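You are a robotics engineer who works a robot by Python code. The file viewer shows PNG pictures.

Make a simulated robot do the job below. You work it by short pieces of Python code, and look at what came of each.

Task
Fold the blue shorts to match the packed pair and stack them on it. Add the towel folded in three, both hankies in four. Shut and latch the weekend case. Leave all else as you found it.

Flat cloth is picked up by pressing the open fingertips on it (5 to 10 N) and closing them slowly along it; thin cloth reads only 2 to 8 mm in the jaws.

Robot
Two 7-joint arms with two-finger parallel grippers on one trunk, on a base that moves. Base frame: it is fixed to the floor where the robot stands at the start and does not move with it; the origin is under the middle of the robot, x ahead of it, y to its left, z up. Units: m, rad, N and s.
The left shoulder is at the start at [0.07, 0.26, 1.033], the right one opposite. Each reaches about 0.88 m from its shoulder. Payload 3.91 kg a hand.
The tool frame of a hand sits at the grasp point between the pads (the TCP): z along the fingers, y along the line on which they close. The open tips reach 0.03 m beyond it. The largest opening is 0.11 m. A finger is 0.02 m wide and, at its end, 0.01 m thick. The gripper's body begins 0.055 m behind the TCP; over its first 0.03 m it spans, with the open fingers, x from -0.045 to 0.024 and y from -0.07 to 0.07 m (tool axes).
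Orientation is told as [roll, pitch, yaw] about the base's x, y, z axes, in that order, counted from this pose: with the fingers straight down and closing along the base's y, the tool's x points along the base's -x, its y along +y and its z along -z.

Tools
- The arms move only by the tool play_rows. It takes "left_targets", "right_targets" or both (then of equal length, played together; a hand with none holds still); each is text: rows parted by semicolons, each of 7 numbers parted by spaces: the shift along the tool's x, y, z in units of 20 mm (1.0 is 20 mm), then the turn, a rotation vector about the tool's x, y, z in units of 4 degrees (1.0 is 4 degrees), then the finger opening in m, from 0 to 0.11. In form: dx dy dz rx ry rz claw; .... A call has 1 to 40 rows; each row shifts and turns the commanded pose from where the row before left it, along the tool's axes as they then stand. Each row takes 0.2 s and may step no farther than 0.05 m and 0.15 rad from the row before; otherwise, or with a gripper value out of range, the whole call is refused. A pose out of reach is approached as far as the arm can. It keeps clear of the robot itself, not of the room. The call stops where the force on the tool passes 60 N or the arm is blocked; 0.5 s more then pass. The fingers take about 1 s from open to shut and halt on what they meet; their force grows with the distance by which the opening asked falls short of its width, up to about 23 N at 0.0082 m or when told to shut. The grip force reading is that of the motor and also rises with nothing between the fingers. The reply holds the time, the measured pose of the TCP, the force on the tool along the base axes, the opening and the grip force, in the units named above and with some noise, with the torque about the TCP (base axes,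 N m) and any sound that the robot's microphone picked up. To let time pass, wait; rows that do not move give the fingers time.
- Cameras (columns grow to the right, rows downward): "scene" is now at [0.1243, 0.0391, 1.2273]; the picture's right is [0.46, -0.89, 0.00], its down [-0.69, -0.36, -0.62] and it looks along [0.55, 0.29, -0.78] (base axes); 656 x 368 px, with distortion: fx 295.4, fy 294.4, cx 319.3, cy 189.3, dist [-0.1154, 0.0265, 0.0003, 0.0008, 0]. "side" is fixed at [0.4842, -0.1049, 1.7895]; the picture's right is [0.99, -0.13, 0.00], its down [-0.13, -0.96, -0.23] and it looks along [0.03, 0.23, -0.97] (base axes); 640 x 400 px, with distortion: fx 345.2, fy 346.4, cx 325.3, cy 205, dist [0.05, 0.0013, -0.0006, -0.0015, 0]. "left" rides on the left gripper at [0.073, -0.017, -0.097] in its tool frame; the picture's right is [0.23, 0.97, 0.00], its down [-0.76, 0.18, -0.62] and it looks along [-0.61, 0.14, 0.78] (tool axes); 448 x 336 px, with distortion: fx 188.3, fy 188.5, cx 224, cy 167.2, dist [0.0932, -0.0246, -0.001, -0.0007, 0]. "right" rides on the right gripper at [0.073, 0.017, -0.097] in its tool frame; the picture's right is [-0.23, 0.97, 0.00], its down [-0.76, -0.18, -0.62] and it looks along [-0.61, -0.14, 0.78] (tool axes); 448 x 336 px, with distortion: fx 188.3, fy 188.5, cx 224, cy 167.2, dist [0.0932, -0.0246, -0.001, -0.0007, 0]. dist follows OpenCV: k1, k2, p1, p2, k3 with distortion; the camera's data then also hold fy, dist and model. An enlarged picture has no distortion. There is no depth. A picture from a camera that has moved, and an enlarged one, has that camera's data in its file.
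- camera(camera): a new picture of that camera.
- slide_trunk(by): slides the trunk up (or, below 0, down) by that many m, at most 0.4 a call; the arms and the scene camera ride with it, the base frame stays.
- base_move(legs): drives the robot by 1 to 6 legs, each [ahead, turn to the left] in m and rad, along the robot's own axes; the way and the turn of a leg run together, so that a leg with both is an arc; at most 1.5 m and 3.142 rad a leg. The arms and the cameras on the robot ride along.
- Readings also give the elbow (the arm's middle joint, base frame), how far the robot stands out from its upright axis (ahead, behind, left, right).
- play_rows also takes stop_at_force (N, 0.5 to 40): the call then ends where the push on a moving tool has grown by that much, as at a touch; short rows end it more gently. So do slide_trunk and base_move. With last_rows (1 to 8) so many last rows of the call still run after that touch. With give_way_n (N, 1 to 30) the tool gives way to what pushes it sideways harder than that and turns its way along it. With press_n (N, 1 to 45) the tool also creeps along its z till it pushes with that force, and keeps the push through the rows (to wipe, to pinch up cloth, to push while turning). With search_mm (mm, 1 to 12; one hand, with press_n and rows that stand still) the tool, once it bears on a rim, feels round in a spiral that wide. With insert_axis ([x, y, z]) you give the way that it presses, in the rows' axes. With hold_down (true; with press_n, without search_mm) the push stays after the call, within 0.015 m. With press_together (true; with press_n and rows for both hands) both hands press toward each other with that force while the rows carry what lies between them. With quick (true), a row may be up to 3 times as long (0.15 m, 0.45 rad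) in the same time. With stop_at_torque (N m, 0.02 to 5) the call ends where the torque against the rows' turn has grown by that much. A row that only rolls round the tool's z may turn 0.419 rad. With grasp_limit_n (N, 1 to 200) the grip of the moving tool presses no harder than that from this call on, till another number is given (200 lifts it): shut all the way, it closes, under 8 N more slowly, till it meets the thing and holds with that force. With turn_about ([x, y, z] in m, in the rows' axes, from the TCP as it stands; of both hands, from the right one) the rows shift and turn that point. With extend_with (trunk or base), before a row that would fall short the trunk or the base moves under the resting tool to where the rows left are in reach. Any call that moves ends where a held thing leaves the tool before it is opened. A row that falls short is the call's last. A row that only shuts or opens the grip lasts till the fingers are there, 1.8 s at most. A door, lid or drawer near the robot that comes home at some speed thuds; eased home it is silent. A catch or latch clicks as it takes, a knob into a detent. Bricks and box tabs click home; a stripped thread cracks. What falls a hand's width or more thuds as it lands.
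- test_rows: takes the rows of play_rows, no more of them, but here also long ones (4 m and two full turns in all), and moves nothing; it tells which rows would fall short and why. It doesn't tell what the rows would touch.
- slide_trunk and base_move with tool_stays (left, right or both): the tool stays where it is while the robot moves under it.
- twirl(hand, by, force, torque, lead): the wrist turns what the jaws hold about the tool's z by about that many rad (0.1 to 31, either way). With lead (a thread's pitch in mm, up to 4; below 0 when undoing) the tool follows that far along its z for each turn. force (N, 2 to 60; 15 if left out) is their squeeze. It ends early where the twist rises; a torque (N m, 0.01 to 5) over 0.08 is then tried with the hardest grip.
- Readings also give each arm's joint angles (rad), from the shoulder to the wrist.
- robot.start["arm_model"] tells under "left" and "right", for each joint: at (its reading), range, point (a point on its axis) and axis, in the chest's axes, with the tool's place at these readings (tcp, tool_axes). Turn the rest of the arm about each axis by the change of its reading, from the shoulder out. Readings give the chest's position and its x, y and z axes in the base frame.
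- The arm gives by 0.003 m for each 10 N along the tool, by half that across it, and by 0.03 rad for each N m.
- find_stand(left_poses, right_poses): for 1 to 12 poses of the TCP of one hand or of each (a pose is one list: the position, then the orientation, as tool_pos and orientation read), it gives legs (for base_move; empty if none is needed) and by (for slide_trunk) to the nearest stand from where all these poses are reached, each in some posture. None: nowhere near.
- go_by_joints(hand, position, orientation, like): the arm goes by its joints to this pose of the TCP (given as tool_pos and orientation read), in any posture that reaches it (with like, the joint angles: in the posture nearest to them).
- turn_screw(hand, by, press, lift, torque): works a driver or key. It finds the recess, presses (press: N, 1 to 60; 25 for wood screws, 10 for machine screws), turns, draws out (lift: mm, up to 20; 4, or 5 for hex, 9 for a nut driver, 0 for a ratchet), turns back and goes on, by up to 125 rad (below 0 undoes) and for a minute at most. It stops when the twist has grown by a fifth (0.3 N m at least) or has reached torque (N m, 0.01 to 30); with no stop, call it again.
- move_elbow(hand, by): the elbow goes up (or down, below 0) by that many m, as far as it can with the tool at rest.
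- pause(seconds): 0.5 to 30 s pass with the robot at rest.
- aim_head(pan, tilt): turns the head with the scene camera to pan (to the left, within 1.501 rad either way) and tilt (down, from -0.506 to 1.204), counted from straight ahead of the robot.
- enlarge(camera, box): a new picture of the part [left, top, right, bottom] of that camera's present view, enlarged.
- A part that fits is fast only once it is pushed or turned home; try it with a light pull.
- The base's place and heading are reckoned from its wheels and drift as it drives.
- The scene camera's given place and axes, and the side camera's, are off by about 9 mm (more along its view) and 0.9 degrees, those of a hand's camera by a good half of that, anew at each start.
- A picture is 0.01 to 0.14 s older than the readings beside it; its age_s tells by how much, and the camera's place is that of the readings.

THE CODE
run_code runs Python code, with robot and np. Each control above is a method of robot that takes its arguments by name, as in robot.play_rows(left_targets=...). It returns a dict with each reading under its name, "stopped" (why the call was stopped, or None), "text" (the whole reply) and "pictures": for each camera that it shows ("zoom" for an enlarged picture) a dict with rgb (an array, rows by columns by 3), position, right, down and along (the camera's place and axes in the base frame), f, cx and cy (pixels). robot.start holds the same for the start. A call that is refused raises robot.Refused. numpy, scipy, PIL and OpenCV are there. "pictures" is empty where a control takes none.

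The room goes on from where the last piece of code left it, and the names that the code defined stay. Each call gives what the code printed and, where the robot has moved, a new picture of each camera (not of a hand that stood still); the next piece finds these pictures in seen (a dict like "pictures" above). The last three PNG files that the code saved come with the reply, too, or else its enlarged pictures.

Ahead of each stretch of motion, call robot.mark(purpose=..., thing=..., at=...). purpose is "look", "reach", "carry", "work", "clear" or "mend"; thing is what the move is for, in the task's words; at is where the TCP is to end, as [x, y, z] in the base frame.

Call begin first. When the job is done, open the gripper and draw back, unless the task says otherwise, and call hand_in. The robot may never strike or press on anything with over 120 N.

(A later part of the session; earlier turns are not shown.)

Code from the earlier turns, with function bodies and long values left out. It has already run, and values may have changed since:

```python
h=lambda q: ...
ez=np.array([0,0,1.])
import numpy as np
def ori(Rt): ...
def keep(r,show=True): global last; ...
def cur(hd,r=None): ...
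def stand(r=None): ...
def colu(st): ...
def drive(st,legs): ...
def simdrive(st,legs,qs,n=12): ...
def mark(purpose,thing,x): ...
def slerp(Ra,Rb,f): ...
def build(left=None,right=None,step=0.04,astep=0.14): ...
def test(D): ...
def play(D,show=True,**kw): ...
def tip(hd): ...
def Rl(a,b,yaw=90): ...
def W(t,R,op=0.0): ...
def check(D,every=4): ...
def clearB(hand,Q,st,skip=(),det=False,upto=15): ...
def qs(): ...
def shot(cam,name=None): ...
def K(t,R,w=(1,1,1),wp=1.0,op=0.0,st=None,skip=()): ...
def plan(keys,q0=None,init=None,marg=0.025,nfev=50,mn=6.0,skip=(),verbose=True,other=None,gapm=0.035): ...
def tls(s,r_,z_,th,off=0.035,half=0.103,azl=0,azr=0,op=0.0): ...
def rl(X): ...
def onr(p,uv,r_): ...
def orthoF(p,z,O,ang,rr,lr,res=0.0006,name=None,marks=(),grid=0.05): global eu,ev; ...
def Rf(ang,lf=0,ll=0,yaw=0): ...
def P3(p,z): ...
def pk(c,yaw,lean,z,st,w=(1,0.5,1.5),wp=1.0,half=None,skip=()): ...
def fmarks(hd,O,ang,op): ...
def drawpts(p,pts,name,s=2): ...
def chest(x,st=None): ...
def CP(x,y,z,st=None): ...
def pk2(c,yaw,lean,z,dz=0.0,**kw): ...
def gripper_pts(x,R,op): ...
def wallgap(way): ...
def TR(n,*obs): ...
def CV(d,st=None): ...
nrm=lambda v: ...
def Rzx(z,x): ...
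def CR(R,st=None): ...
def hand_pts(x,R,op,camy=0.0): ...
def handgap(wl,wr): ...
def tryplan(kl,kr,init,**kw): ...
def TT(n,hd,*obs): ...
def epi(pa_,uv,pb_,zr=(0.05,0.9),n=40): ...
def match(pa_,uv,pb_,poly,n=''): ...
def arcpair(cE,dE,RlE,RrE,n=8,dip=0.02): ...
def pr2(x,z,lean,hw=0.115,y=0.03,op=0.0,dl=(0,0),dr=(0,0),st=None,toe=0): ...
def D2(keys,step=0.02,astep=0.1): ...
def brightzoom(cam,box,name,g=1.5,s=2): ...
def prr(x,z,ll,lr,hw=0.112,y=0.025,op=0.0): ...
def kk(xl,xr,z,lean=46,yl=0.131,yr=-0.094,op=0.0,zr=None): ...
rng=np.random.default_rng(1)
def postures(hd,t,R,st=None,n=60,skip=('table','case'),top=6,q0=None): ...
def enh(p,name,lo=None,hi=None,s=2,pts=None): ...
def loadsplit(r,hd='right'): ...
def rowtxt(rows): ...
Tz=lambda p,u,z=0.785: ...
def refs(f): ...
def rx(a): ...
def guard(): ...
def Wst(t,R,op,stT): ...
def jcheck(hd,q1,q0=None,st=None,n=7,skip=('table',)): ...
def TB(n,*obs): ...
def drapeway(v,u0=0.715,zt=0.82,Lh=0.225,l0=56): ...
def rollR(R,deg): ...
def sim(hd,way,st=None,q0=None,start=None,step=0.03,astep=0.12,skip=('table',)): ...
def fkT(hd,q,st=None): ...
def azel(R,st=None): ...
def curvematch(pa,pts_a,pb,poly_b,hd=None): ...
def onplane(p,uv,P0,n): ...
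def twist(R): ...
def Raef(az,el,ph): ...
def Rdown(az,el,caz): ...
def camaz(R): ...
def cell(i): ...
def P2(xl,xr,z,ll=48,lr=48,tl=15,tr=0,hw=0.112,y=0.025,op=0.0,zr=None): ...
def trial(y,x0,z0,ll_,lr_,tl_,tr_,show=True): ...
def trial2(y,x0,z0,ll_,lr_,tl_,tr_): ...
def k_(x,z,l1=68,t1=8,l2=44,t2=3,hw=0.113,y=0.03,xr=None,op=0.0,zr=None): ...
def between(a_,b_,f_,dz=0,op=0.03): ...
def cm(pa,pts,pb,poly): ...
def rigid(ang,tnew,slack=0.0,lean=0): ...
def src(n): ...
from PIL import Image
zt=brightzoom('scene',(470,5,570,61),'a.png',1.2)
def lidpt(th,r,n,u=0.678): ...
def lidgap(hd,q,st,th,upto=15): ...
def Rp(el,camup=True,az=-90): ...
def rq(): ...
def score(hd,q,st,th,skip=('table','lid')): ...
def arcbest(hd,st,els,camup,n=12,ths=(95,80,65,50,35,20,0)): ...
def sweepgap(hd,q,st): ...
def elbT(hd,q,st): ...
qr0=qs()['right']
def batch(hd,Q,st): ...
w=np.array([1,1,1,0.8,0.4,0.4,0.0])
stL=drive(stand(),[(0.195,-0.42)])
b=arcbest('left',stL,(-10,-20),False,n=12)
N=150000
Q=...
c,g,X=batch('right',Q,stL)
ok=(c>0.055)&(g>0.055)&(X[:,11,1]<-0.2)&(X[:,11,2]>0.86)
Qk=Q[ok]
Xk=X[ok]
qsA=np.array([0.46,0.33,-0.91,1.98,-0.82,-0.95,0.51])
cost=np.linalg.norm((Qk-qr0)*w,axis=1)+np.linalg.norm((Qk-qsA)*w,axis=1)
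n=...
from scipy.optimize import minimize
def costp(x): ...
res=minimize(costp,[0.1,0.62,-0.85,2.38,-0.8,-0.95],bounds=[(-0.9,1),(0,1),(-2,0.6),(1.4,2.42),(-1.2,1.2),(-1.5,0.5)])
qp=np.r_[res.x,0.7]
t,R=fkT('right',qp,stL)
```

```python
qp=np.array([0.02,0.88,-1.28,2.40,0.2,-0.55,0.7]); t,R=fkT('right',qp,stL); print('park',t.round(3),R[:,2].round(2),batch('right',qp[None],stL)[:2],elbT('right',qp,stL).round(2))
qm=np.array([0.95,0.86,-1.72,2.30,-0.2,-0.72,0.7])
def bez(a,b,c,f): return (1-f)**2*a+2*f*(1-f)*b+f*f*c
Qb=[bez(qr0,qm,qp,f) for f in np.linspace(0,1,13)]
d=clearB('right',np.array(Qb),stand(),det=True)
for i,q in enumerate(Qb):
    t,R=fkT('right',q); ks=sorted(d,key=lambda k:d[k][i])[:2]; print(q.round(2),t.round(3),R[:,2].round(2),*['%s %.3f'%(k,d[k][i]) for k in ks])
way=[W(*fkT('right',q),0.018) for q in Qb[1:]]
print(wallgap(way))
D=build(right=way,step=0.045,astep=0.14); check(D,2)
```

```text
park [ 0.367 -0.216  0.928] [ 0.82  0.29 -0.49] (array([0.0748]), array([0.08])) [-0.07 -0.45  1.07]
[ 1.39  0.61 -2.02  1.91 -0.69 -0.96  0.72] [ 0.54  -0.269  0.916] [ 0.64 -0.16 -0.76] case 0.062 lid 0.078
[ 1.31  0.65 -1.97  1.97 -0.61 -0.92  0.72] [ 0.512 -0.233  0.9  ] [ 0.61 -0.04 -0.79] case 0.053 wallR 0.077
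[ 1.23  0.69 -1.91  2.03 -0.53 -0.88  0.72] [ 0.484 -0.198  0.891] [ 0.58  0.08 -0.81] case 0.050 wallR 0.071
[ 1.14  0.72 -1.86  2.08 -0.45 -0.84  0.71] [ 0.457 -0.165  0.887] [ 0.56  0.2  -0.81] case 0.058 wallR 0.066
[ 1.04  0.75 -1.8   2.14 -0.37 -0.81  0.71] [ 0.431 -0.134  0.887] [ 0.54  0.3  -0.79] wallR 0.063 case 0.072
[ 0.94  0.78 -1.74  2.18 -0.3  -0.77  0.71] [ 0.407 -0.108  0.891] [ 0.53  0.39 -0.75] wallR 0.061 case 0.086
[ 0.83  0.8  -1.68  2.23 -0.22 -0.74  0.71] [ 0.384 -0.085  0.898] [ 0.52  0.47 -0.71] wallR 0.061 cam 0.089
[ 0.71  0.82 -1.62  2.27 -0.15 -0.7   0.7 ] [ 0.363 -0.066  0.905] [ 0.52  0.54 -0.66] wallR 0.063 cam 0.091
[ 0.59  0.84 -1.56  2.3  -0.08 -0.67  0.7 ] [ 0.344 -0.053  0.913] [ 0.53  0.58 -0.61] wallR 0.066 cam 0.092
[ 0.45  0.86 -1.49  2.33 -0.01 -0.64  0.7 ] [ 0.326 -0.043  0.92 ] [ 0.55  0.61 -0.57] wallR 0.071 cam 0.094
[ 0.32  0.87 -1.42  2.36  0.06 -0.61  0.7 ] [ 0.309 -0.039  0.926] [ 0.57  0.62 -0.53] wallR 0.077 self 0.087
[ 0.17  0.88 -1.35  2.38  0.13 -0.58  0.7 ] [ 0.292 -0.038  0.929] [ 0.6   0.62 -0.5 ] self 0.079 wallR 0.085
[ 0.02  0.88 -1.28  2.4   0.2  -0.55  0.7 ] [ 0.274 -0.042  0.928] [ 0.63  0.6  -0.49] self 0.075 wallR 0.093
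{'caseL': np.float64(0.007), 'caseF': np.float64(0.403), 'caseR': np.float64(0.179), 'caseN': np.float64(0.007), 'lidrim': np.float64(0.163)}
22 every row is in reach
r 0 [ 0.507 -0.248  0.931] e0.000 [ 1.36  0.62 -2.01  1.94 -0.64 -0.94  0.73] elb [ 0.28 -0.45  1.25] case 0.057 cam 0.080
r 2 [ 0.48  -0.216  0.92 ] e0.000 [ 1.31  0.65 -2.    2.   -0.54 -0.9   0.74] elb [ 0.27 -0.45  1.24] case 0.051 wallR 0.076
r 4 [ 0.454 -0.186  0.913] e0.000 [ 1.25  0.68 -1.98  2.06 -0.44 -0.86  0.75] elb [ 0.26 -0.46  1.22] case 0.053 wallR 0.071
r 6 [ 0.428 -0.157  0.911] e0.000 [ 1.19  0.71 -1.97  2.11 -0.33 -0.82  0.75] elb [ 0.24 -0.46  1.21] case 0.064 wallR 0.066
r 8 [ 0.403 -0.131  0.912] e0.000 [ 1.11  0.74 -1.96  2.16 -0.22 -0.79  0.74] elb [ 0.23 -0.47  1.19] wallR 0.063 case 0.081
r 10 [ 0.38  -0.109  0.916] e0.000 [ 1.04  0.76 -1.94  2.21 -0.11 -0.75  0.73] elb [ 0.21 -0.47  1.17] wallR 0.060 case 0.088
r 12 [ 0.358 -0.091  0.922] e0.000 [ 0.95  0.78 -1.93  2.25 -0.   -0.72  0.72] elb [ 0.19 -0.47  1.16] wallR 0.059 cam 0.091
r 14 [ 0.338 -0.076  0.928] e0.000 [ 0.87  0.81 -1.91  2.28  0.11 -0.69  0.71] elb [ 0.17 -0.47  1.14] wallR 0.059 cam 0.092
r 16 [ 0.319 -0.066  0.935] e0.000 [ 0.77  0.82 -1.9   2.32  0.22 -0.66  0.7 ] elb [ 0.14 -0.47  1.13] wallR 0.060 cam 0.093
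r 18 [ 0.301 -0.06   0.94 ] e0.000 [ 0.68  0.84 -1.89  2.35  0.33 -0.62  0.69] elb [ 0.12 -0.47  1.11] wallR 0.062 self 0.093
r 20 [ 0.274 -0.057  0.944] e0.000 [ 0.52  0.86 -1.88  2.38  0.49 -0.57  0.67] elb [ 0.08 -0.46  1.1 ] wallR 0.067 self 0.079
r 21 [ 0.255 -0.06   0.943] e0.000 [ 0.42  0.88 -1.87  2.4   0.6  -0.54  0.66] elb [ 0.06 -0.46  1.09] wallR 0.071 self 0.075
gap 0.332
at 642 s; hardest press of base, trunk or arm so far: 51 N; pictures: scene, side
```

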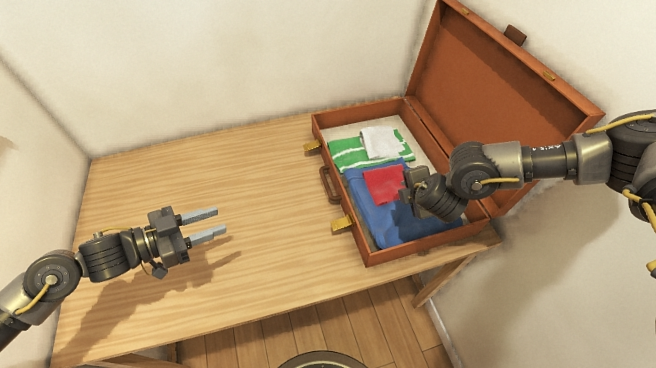

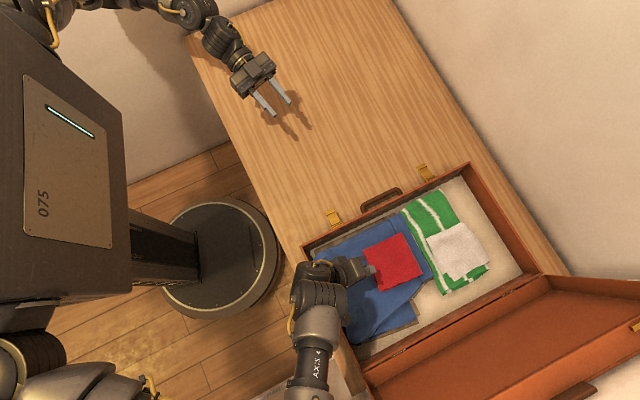

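```python
fs=np.linspace(0,1,15)[1:]; way=[]
for f_ in fs:
    t,R=fkT('right',bez(qr0,qm,qp,f_)); t=t+ez*0.035*np.sin(np.pi*min(1,f_*1.25))*(f_<0.8); way.append(W(t,R,0.018*(1-f_)))
print(wallgap(way))
D=build(right=way,step=0.05,astep=0.15); print(len(D['right']),test(D))
mark('clear','red hanky',way[-1][0])
r=play(D,stop_at_force=None) if False else play(D)
simdrive(stand(),[(0.195,-0.42)],qs(),n=4)
print(elbT('right',qs()['right'],stL).round(3),sweepgap('right',qs()['right'],stL))
```

```text
{'caseL': np.float64(0.04), 'caseF': np.float64(0.401), 'caseR': np.float64(0.183), 'caseN': np.float64(0.04), 'lidrim': np.float64(0.162)}
14 every row is in reach
t 645.6 stopped: None stand [ 0.04   0.099 -0.279  1.333]
  l [0.5144 0.2081 1.0084] lean [ 46. -74.] yaw-74 open 0.0387 grip 0.0 F [-0.7  0.   0. ] q [-0.1   0.92 -0.26  2.1  -0.52  0.1   0.75] wallL 0.033
  r [ 0.2546 -0.0603  0.9418] lean [52. 51.] yaw31 open 0.0 grip 18.3 F [0.6 0.4 0.1] q [ 0.37  0.89 -1.8   2.4   0.55 -0.55  0.66] wallR 0.071
   > right joints allow a turn about the tool's z of: [2.269, -3.665]
   > hardest press of base, trunk or arm so far: 51 N
[ 0.04  0.1  -0.28  1.33] col0.019 l [0.51 0.21 1.01] wallL 0.033 r [ 0.25 -0.06  0.94] wallR 0.071
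[ 0.1   0.08 -0.42  1.33] col0.098 l [0.59 0.12 1.01] wallL 0.092 r [ 0.29 -0.11  0.94] wallR 0.054
[ 0.16  0.05 -0.56  1.33] col0.173 l [0.65 0.02 1.01] cam 0.117 r [ 0.32 -0.17  0.94] wallR 0.039
[ 0.21  0.01 -0.7   1.33] col0.243 l [ 0.69 -0.09  1.01] cam 0.117 r [ 0.34 -0.23  0.94] wallR 0.026
[-0.011 -0.504  1.086] 0.08067722801379465
at 646 s; hardest press of base, trunk or arm so far: 51 N; pictures: scene, right, side
```

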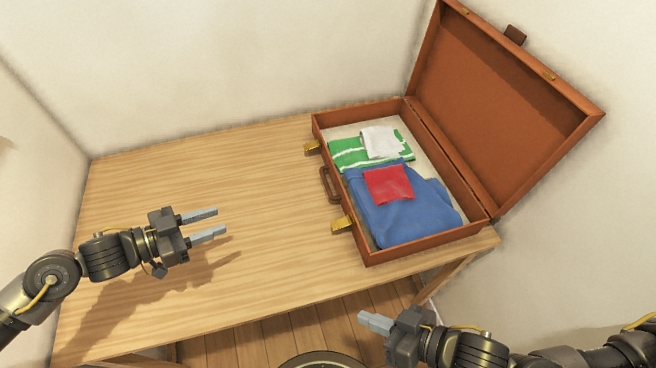

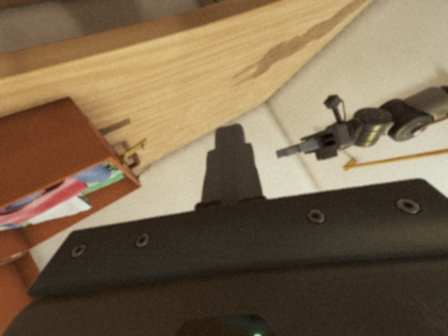

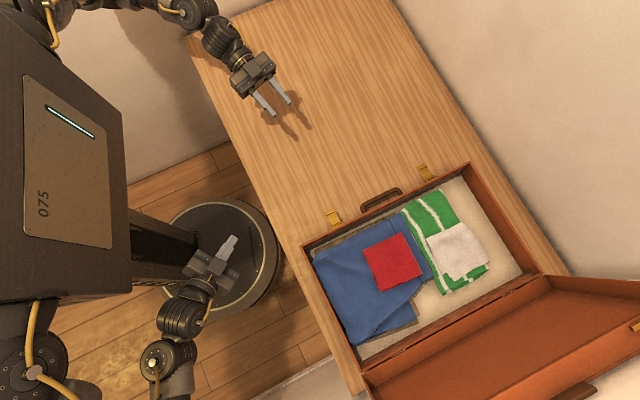

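```python
zc1=brightzoom('side',(290,170,530,360),'a.png',1.3)
zc2=brightzoom('scene',(300,90,510,270),'b.png',1.2)
for legs in ([(0.15,-0.06),(0.05,-0.36)],[(0.16,-0.04),(0.06,-0.34)]):
    s=drive(stand(),legs); print(legs,s.round(3),elbT('right',qs()['right'],s).round(3),sweepgap('right',qs()['right'],s).round(3),fkT('right',qs()['right'],s)[0].round(3))
    simdrive(stand(),legs,qs(),n=3)
    b=arcbest('left',s,(-10,-20),False,n=12); print(b[0],b[1],b[2][0].round(2))
    postures('left',(0.84,-0.315,0.815),Rl(28,-18,180),s,n=25,top=2)
```

```text
[(0.15, -0.06), (0.05, -0.36)] [ 0.226  0.028 -0.699  1.333] [ 0.004 -0.483  1.086] 0.065 [ 0.382 -0.196  0.927]
[ 0.04  0.1  -0.28  1.33] col0.019 l [0.51 0.21 1.01] wallL 0.033 r [ 0.25 -0.06  0.94] wallR 0.071
[ 0.11  0.08 -0.31  1.33] col0.095 l [0.59 0.17 1.01] wallL 0.062 r [ 0.32 -0.09  0.94] wallR 0.05
[ 0.18  0.05 -0.34  1.33] col0.170 l [0.66 0.13 1.01] wallL 0.093 r [ 0.39 -0.12  0.94] wallR 0.026
[ 0.18  0.05 -0.34  1.33] col0.170 l [0.66 0.13 1.01] wallL 0.093 r [ 0.39 -0.12  0.94] wallR 0.026
[ 0.21  0.04 -0.52  1.33] col0.215 l [0.69 0.04 1.01] cam 0.117 r [ 0.38 -0.16  0.94] wallR 0.03
[ 0.23  0.03 -0.7   1.33] col0.258 l [ 0.7  -0.07  1.01] cam 0.117 r [ 0.36 -0.2   0.94] wallR 0.047
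0.10658606133760498 case@0 [ 1.31  0.15 -1.33  1.38 -0.23 -0.38  1.33]
   [ 1.29  0.1  -2.12  1.02 -0.67 -0.49  0.08] cam 0.094 lid 0.128 self 0.142
   [ 0.65  0.13 -0.77  1.1  -0.2  -1.1  -1.51] cam 0.084 self 0.095 lid 0.128
[(0.16, -0.04), (0.06, -0.34)] [ 0.246  0.024 -0.659  1.333] [ 0.044 -0.496  1.086] 0.034 [ 0.41  -0.195  0.927]
[ 0.04  0.1  -0.28  1.33] col0.019 l [0.51 0.21 1.01] wallL 0.033 r [ 0.25 -0.06  0.94] wallR 0.071
[ 0.12  0.08 -0.3   1.33] col0.098 l [0.59 0.18 1.01] wallL 0.061 r [ 0.33 -0.09  0.94] wallR 0.048
[ 0.19  0.05 -0.32  1.33] col0.177 l [0.67 0.14 1.01] wallL 0.09 r [ 0.4  -0.12  0.94] wallR 0.024
[ 0.19  0.05 -0.32  1.33] col0.177 l [0.67 0.14 1.01] wallL 0.09 r [ 0.4  -0.12  0.94] wallR 0.024
[ 0.22  0.04 -0.49  1.33] col0.226 l [0.71 0.05 1.01] cam 0.117 r [ 0.4  -0.16  0.94] wallR 0.023
[ 0.25  0.02 -0.66  1.33] col0.273 l [ 0.73 -0.05  1.01] cam 0.117 r [ 0.39 -0.2   0.94] wallR 0.034
0.10526801885790107 cam@35 [ 1.33  0.1  -1.38  1.39 -0.2  -0.4   1.36]
   [ 1.4  -0.09 -2.52  1.07 -0.58 -0.34  0.44] cam 0.103 lid 0.128 self 0.130
   [ 1.19  0.11 -1.88  1.03 -0.72 -0.64 -0.11] cam 0.085 lid 0.128 self 0.137
at 646 s; hardest press of base, trunk or arm so far: 51 N; pictures: a.png, b.png
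```

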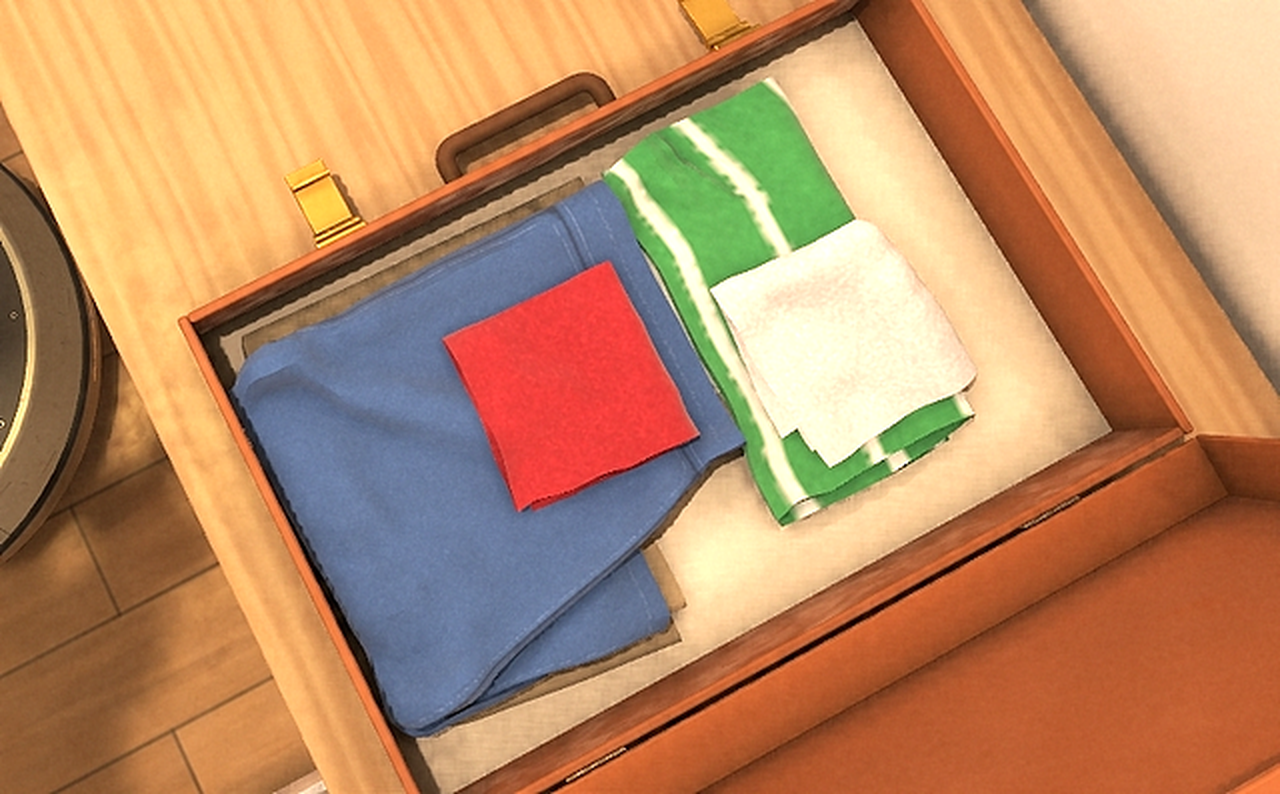

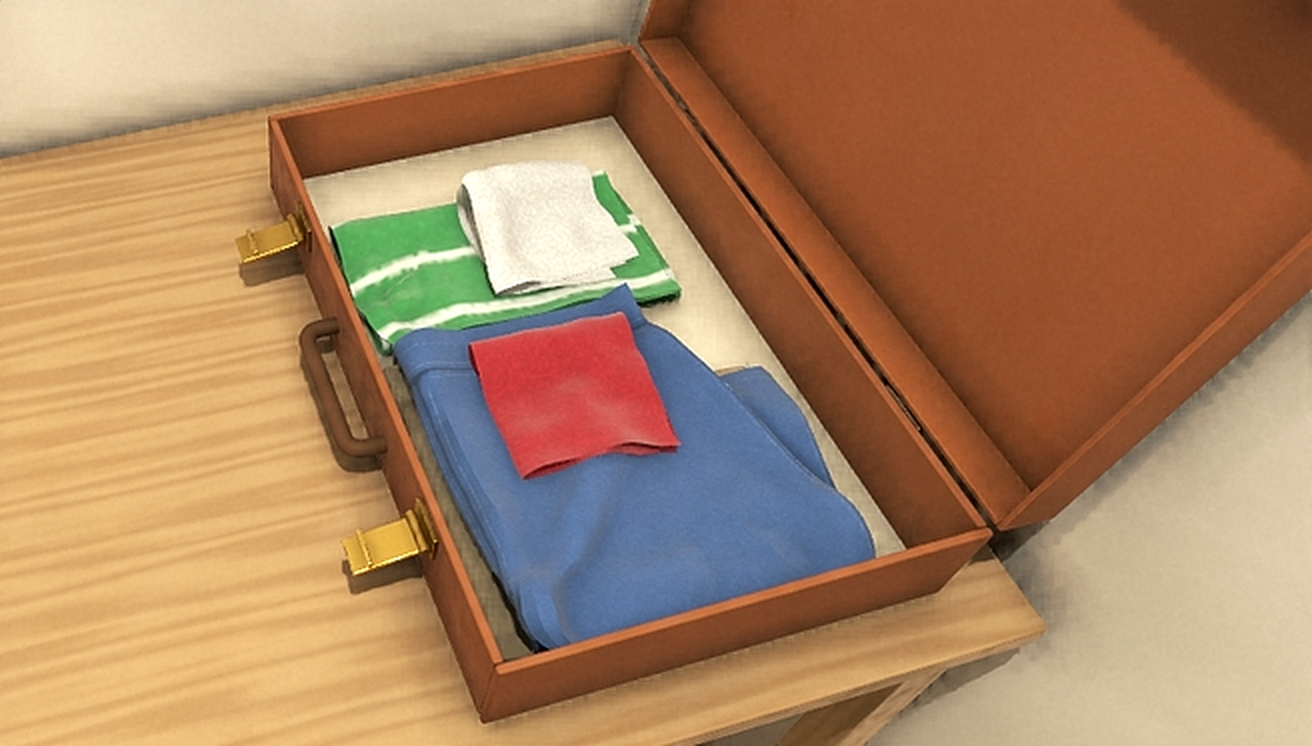

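```python
mark('clear','weekend case',cur('right')[0])
r=keep(robot.move_elbow(hand='right',by=-0.05))
for legs in ([(0.195,-0.42)],[(0.12,-0.10),(0.075,-0.32)]):
    s=drive(stand(),legs); print(legs,s.round(3),elbT('right',qs()['right'],s).round(3),sweepgap('right',qs()['right'],s).round(3),fkT('right',qs()['right'],s)[0].round(3))
    simdrive(stand(),legs,qs(),n=4)
```

```text
t 647.5 stopped: None stand [ 0.04   0.099 -0.279  1.333]
  l [0.514  0.2084 1.0086] lean [ 46. -74.] yaw-74 open 0.0387 grip 0.0 F [-0.7 -0.2  0.2] q [-0.1   0.92 -0.26  2.1  -0.52  0.1   0.74] wallL 0.033
  r [ 0.2542 -0.0599  0.9417] lean [52. 51.] yaw31 open 0.0 grip 18.0 F [0.6 0.3 0. ] q [-0.36  0.69 -0.63  2.4  -0.33 -0.55  0.76] self 0.075
   > hardest press of base, trunk or arm so far: 51 N
[(0.195, -0.42)] [ 0.211  0.008 -0.699  1.333] [-0.113 -0.354  1.039] 0.081 [ 0.367 -0.216  0.927]
[ 0.04  0.1  -0.28  1.33] col0.019 l [0.51 0.21 1.01] wallL 0.033 r [ 0.25 -0.06  0.94] cam 0.098
[ 0.1   0.08 -0.42  1.33] col0.097 l [0.59 0.12 1.01] wallL 0.092 r [ 0.29 -0.11  0.94] cam 0.098
[ 0.16  0.05 -0.56  1.33] col0.173 l [0.64 0.02 1.01] cam 0.117 r [ 0.32 -0.17  0.94] cam 0.098
[ 0.21  0.01 -0.7   1.33] col0.243 l [ 0.69 -0.09  1.01] cam 0.117 r [ 0.34 -0.22  0.94] cam 0.098
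[(0.12, -0.1), (0.075, -0.32)] [ 0.217  0.022 -0.699  1.333] [-0.106 -0.341  1.039] 0.074 [ 0.373 -0.202  0.927]
[ 0.04  0.1  -0.28  1.33] col0.019 l [0.51 0.21 1.01] wallL 0.033 r [ 0.25 -0.06  0.94] cam 0.098
[ 0.08  0.09 -0.31  1.33] col0.061 l [0.56 0.18 1.01] wallL 0.053 r [ 0.29 -0.08  0.94] cam 0.098
[ 0.12  0.07 -0.35  1.33] col0.103 l [0.6  0.15 1.01] wallL 0.074 r [ 0.32 -0.1   0.94] cam 0.098
[ 0.15  0.06 -0.38  1.33] col0.145 l [0.64 0.12 1.01] wallL 0.097 r [ 0.35 -0.12  0.94] case 0.097
[ 0.15  0.06 -0.38  1.33] col0.145 l [0.64 0.12 1.01] wallL 0.097 r [ 0.35 -0.12  0.94] case 0.097
[ 0.18  0.05 -0.49  1.33] col0.181 l [0.66 0.06 1.01] cam 0.117 r [ 0.35 -0.15  0.94] cam 0.098
[ 0.2   0.04 -0.59  1.33] col0.216 l [ 0.68 -0.01  1.01] cam 0.117 r [ 0.35 -0.18  0.94] cam 0.098
[ 0.22  0.02 -0.7   1.33] col0.249 l [ 0.69 -0.07  1.01] cam 0.117 r [ 0.35 -0.21  0.94] cam 0.098
at 648 s; hardest press of base, trunk or arm so far: 51 N; pictures: scene, side
```

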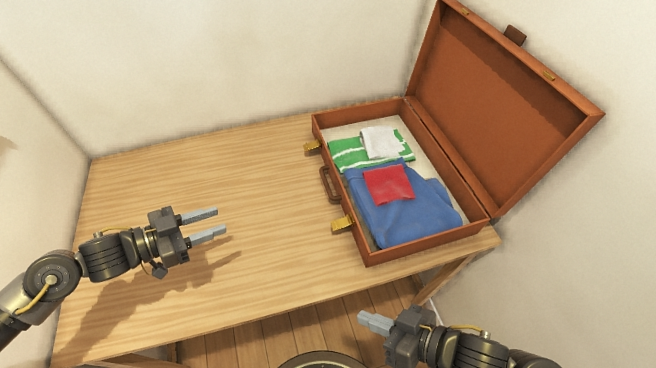

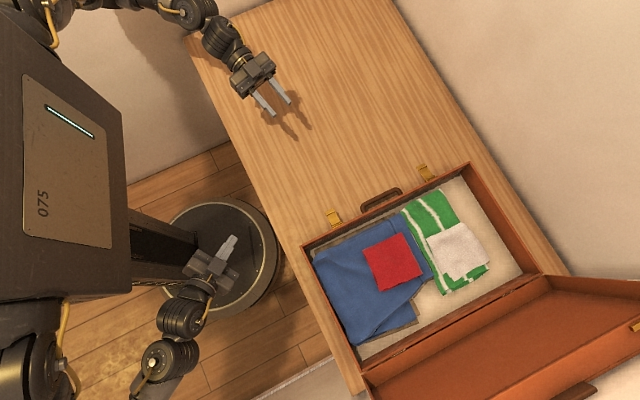

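```python
mark('reach','weekend case',(0.69,-0.09,1.01))
r=keep(robot.base_move(legs=[[0.195,-0.42]]))
s1=shot('scene'); s2=shot('side'); s3=shot('left')
Image.fromarray(s1['rgb']).resize((1312,736),Image.LANCZOS).save('a.png')
Image.fromarray(s3['rgb']).resize((896,672),Image.LANCZOS).save('b.png')
```

```text
t 649.9 stopped: None stand [ 0.214  0.008 -0.692  1.333]
  l [ 0.692  -0.082   1.0088] lean [-25. -75.] yaw-97 open 0.0387 grip 0.1 F [-1.   0.2  0.1] q [-0.1   0.92 -0.26  2.1  -0.52  0.1   0.74] cam 0.117
  r [ 0.3464 -0.2234  0.9421] lean [59. 31.] yaw7 open 0.0 grip 17.4 F [ 0.7 -0.1  0.2] q [-0.36  0.69 -0.63  2.4  -0.33 -0.55  0.76] self 0.075
   > hardest press of base, trunk or arm so far: 51 N
at 650 s; hardest press of base, trunk or arm so far: 51 N; pictures: scene, right, left, side, a.png, b.png
```

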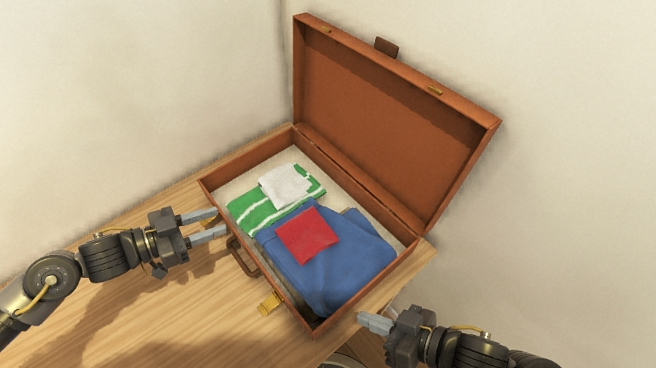

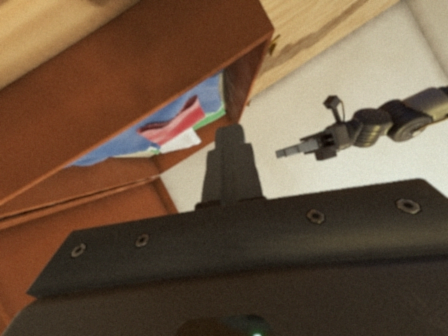

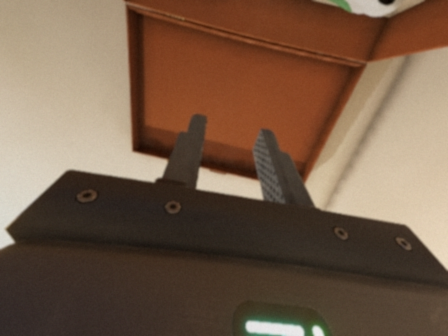

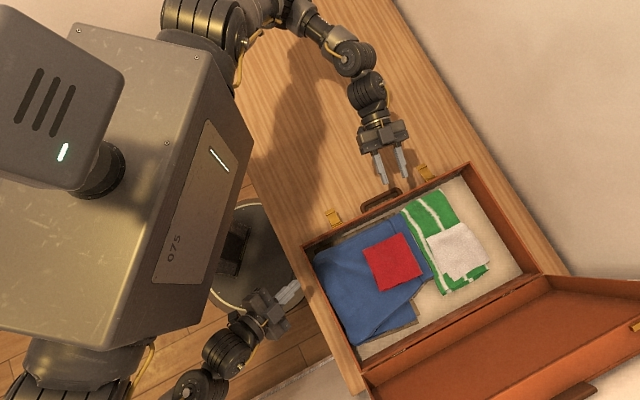

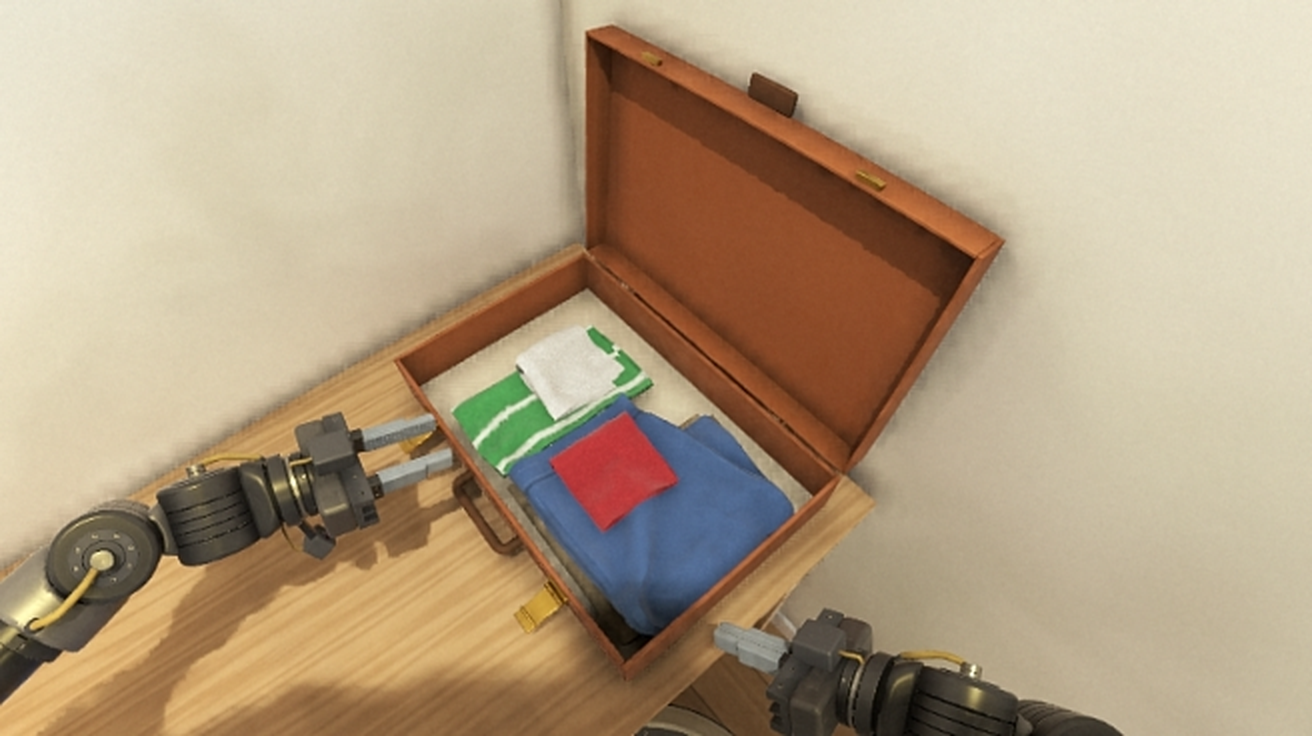

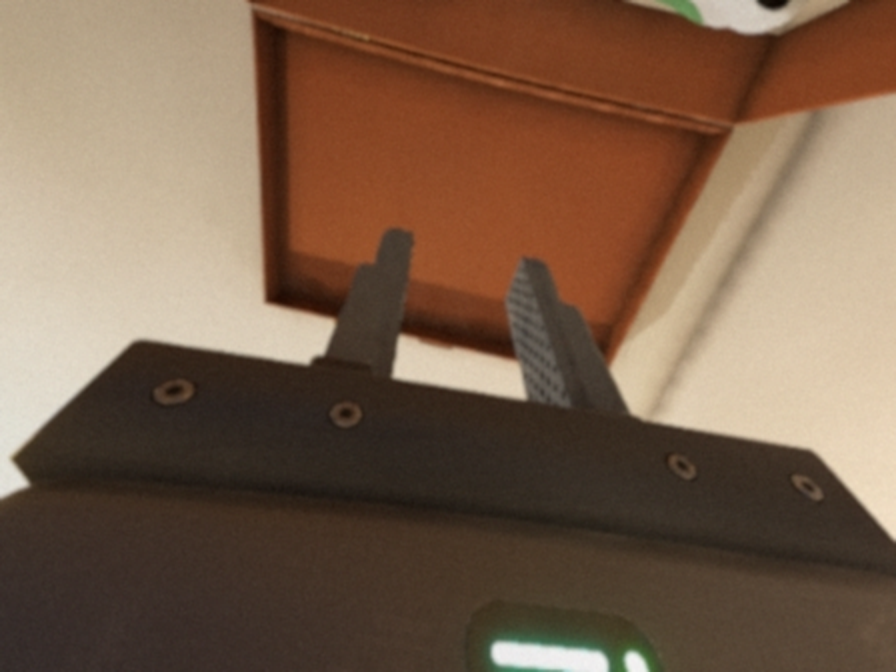

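```python
for n,px in (('nf',(625,672)),('ff',(396,361)),('nb',(838,475)),('fb',(586,250))): print(n,Tz(s1,px,0.866).round(3))
zt2=brightzoom('scene',(350,25,430,70),'a.png',1.15)
zw2=brightzoom('scene',(240,155,350,217),'b.png',1.0)
zw3=brightzoom('side',(410,210,510,290),'c.png',1.0)
```

```text
nf [ 0.409 -0.126  0.866]
ff [ 0.942 -0.128  0.866]
nb [ 0.416 -0.474  0.866]
fb [ 0.951 -0.479  0.866]
at 650 s; hardest press of base, trunk or arm so far: 51 N; pictures: a.png, b.png, c.png
```

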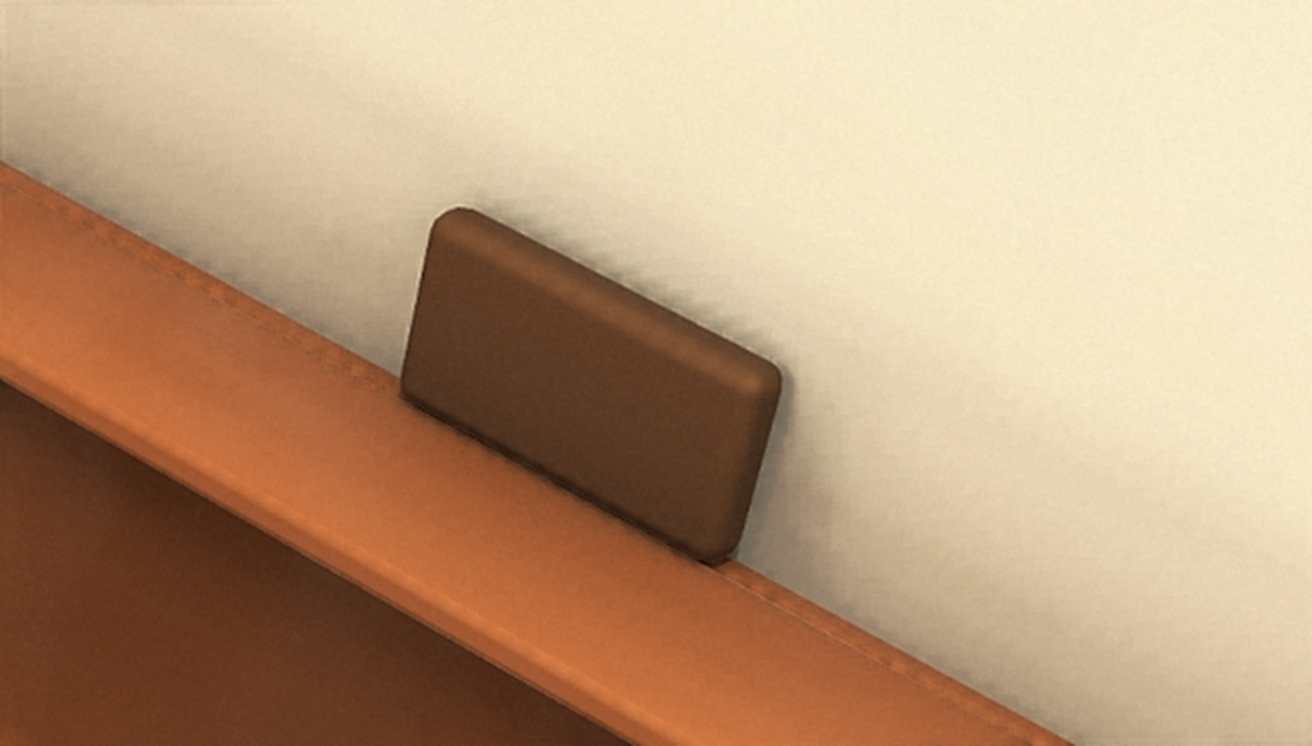

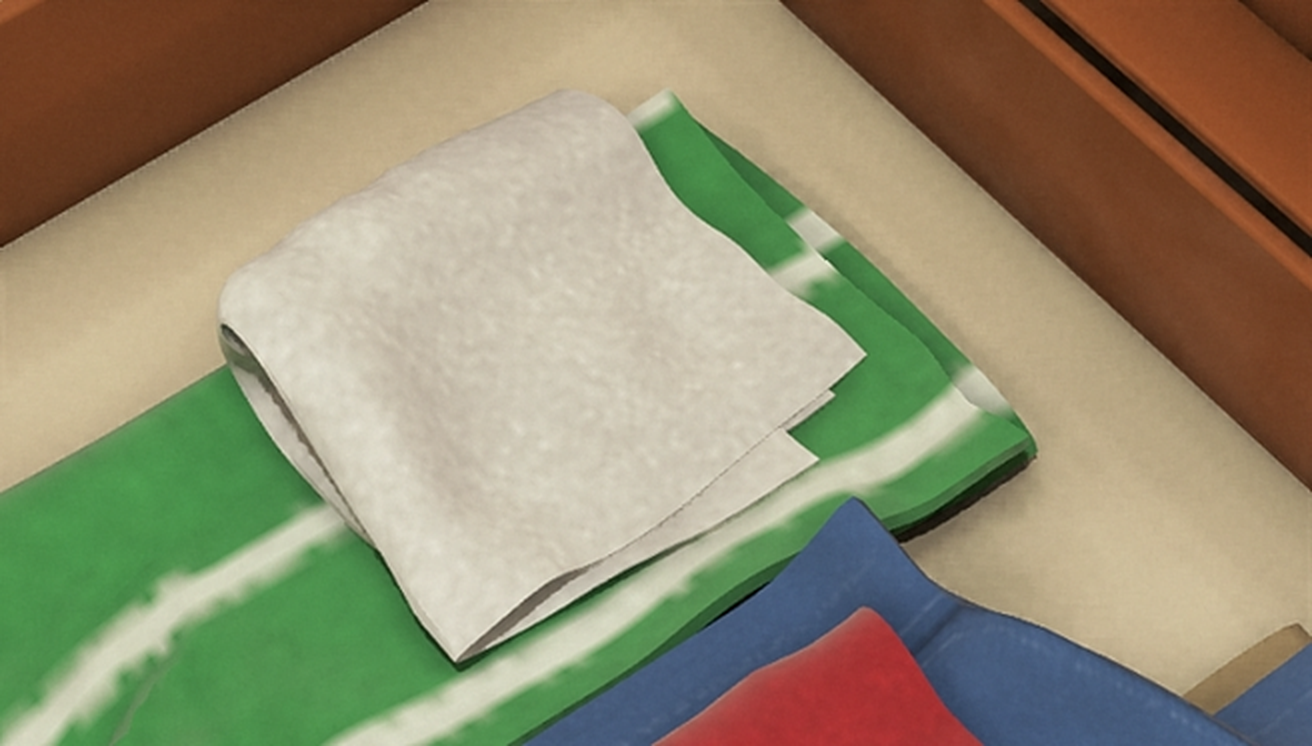

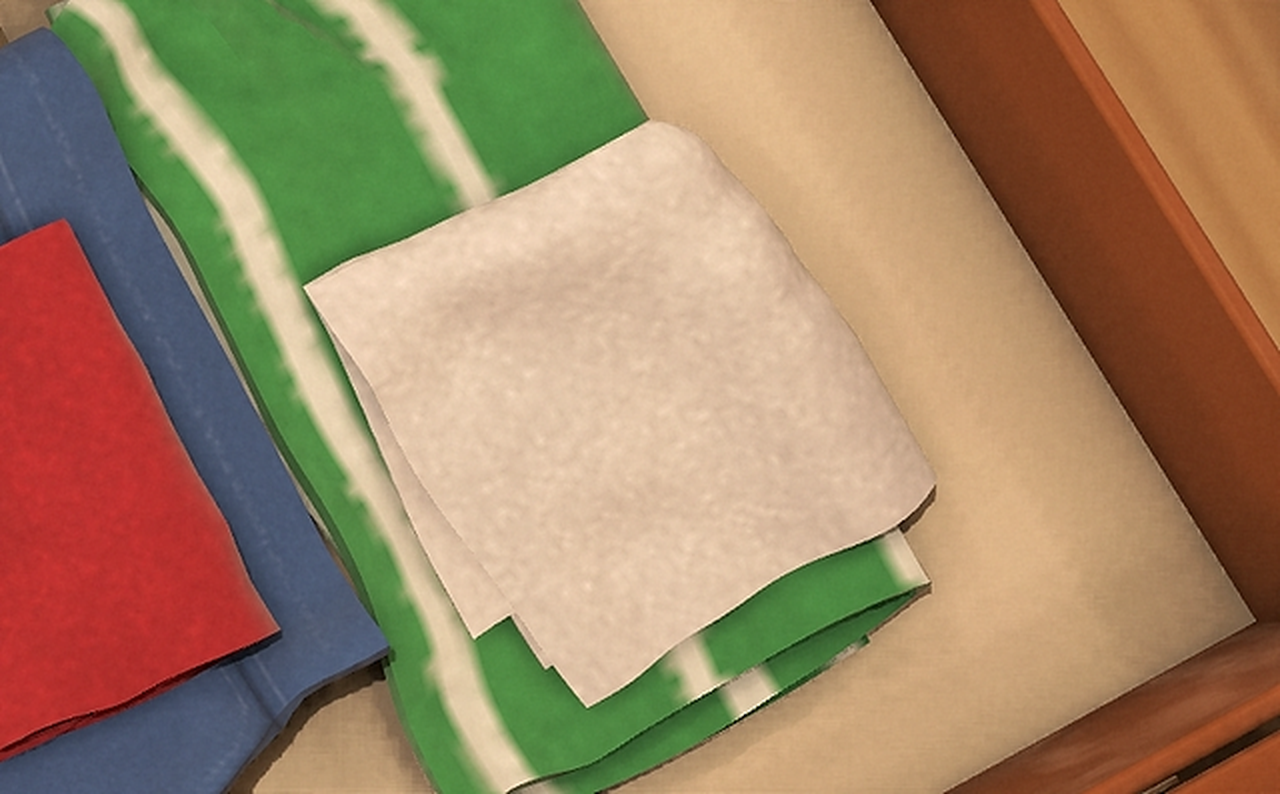

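```python
for n,a,b in (('NL',(457,660),(305,287)),('NRtop',(866,354),(588,707)),('NRlow',(818,459),(477,638)),('loopL',(226,320),(645,123)),('loopR',(612,102),(925,500))):
    TB(n,(zw2,h(a)),(zw3,h(b)))
for n,a,b in (('tabTF',(512,305),(447,238)),('tabTN',(696,420),(755,385)),('tabBF',(437,412),(402,395)),('tabBN',(628,543),(712,563))):
    TB(n,(zt,h(a)),(zt2,h(b)))
for lu,lv,yaw in ((25,-10,180),(25,-5,180),(30,-10,170),(22,-12,165),(30,0,180)):
    R=Rl(lu,lv,yaw); print(lu,lv,yaw,R[:,1].round(2)); postures('left',(0.835,-0.31,0.812),R,None,n=25,top=2)
```

```text
NL [ 0.737 -0.265  0.814] [0.0018 0.0018]
NRtop [ 0.751 -0.402  0.805] [0.002 0.002]
NRlow [ 0.733 -0.372  0.805] [0.0019 0.0019]
loopL [ 0.832 -0.268  0.851] [0.0016 0.0016]
loopR [ 0.86  -0.398  0.812] [0.0015 0.0015]
tabTF [ 0.706 -0.549  1.234] [0.0006 0.0006]
tabTN [ 0.652 -0.549  1.236] [0.0001 0.0001]
tabBF [ 0.708 -0.545  1.213] [0.0003 0.0003]
tabBN [ 0.651 -0.547  1.212] [0.0006 0.0006]
25 -10 180 [-0.04 -0.99  0.17]
   [ 1.37 -0.01 -2.39  0.96 -0.72 -0.21  0.28] cam 0.108 lid 0.118 self 0.136
   [ 1.22  0.11 -1.87  0.9  -0.87 -0.5  -0.12] cam 0.093 lid 0.118 self 0.139
25 -5 180 [-0.02 -1.    0.08]
   [ 1.31 -0.04 -2.24  0.79 -0.88 -0.21  0.12] cam 0.107 lid 0.108 self 0.128
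   [ 1.2   0.03 -1.83  0.74 -0.96 -0.48 -0.18] cam 0.094 lid 0.108 self 0.129
30 -10 170 [-0.19 -0.98  0.08]
   [ 1.32  0.01 -2.24  0.95 -0.8  -0.4   0.02] cam 0.098 lid 0.119 self 0.135
   [ 1.15  0.13 -1.73  0.93 -0.87 -0.7  -0.39] cam 0.081 lid 0.119 self 0.136
22 -12 165 [-0.28 -0.96  0.1 ]
   [ 1.42 -0.01 -2.52  1.   -0.6  -0.13  0.11] cam 0.110 lid 0.125 self 0.138
   [ 1.22  0.15 -1.87  0.93 -0.84 -0.44 -0.39] cam 0.096 lid 0.125 self 0.143
30 0 180 [-0. -1. -0.]
   [ 1.24 -0.14 -2.17  0.59 -0.99 -0.29  0.02] lid 0.099 cam 0.103 self 0.114
   [ 1.3  -0.2  -2.5   0.66 -0.9  -0.06  0.27] lid 0.099 cam 0.113 self 0.113
at 650 s; hardest press of base, trunk or arm so far: 51 N; pictures: none, as the robot has not moved
```

```python
Rpat=Rp(-63,False,-86)
t0_=tip('left'); R0_=cur('left')[1]
tA=np.array([0.815,-0.272,0.875]); tB=np.array([0.816,-0.277,0.812])
way=[W(t0_+(tA-t0_)*0.55+ez*0.025,slerp(R0_,Rpat,0.6),0.032),W(tA,Rpat,0.028)]
print(wallgap(way+[W(tB,Rpat,0.028)]))
D=build(left=way+[W(tB,Rpat,0.028)],step=0.04,astep=0.13); check(D,2)
```

```text
{'caseL': np.float64(0.0), 'caseF': np.float64(0.047), 'caseR': np.float64(0.18), 'caseN': np.float64(0.3), 'lidrim': np.float64(0.202)}
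10 every row is in reach
l 0 [ 0.709 -0.106  1.001] e0.000 [ 0.06  0.89 -0.34  2.08 -0.63 -0.05  0.83] elb [0.65 0.36 1.09] cam 0.114 case 0.154
l 2 [ 0.742 -0.154  0.985] e0.000 [ 0.39  0.8  -0.51  1.97 -0.9  -0.31  1.03] elb [0.7  0.28 1.09] cam 0.110 case 0.130
l 4 [ 0.772 -0.198  0.959] e0.000 [ 0.63  0.66 -0.65  1.75 -1.1  -0.45  1.13] elb [0.73 0.2  1.1 ] case 0.101 cam 0.108
l 6 [ 0.8   -0.238  0.921] e0.000 [ 0.78  0.51 -0.76  1.43 -1.16 -0.53  1.08] elb [0.74 0.13 1.11] case 0.068 cam 0.105
l 8 [ 0.815 -0.261  0.87 ] e0.000 [ 0.83  0.4  -0.84  1.15 -1.06 -0.54  0.94] elb [0.73 0.08 1.11] case 0.025 cam 0.102
l 9 [ 0.815 -0.263  0.839] e0.000 [ 0.81  0.37 -0.87  1.06 -0.97 -0.5   0.84] elb [0.72 0.08 1.1 ] case -0.006 cam 0.102
gap 0.359
at 650 s; hardest press of base, trunk or arm so far: 51 N; pictures: scene, side
```

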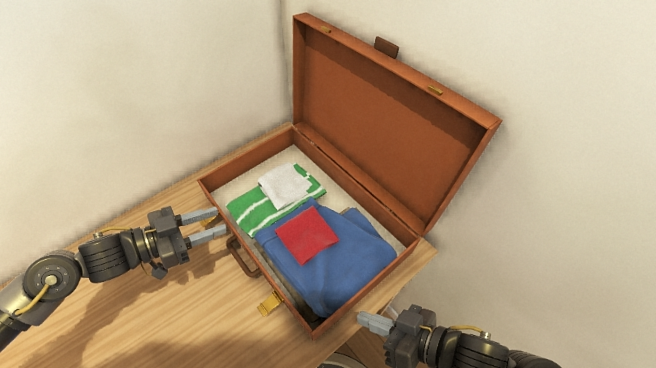

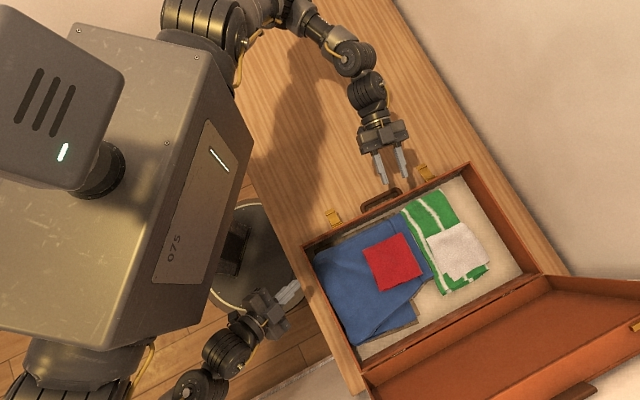

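```python
for el,az in ((-68,-80),(-70,-75),(-72,-80)):
    Rpat=Rp(el,False,az); way=[W(t0_+(tA-t0_)*0.55+ez*0.025,slerp(R0_,Rpat,0.55),0.032),W(tA,Rpat,0.028)]
    print(el,az,wallgap(way+[W(tB-ez*0.004,Rpat,0.028)]),sim('left',way+[W(tB-ez*0.004,Rpat,0.028)]))
Rpat=Rp(-70,False,-78); way=[W(t0_+(tA-t0_)*0.55+ez*0.025,slerp(R0_,Rpat,0.55),0.032),W(tA,Rpat,0.028)]
D=build(left=way,step=0.04,astep=0.13); tt=test(D); print(tt)
if 'every row' in tt:
    mark('reach','white hanky',way[-1][0]); r=play(D)
    za=brightzoom('scene',(220,135,350,208),'a.png',1.0); zb=brightzoom('side',(390,190,510,290),'b.png',1.1); p=shot('left'); Image.fromarray(p['rgb']).resize((896,672),Image.LANCZOS).save('c.png')
    print(tip('left'))
```

```text
-68 -80 {'caseL': np.float64(0.007), 'caseF': np.float64(0.052), 'caseR': np.float64(0.173), 'caseN': np.float64(0.298), 'lidrim': np.float64(0.186)} (4.494789575838665e-05, {'case': 0.001}, array([ 0.85,  0.33, -0.91,  1.01, -1.01, -0.58,  0.98]), 0.19)
-70 -75 {'caseL': np.float64(0.012), 'caseF': np.float64(0.054), 'caseR': np.float64(0.164), 'caseN': np.float64(0.296), 'lidrim': np.float64(0.177)} (5.525974170769476e-05, {'case': 0.005}, array([ 0.86,  0.31, -0.92,  1.  , -1.03, -0.63,  1.08]), 0.2)
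-72 -80 {'caseL': np.float64(0.017), 'caseF': np.float64(0.052), 'caseR': np.float64(0.166), 'caseN': np.float64(0.3), 'lidrim': np.float64(0.18)} (6.799833388647176e-05, {'case': 0.006}, array([ 0.9 ,  0.29, -0.95,  0.92, -1.06, -0.58,  1.01]), 0.21)
every row is in reach
t 652.1 stopped: None stand [ 0.214  0.006 -0.692  1.333]
  l [ 0.8134 -0.2639  0.9029] lean [  4. -19.] yaw-78 open 0.0282 grip 0.1 F [-0.2 -0.   0. ] q [ 0.92  0.36 -0.85  1.16 -1.27 -0.66  1.24] case 0.072
  r [ 0.3469 -0.2251  0.9417] lean [59. 31.] yaw7 open 0.0 grip 18.3 F [ 1.3  0.1 -0.1] q [-0.36  0.69 -0.63  2.4  -0.33 -0.55  0.76] self 0.075
   > left joints allow a turn about the tool's z of: [5.061, -4.712]
   > hardest press of base, trunk or arm so far: 51 N
[ 0.8154 -0.2738  0.8747]
at 652 s; hardest press of base, trunk or arm so far: 51 N; pictures: scene, left, side, a.png, b.png, c.png
```

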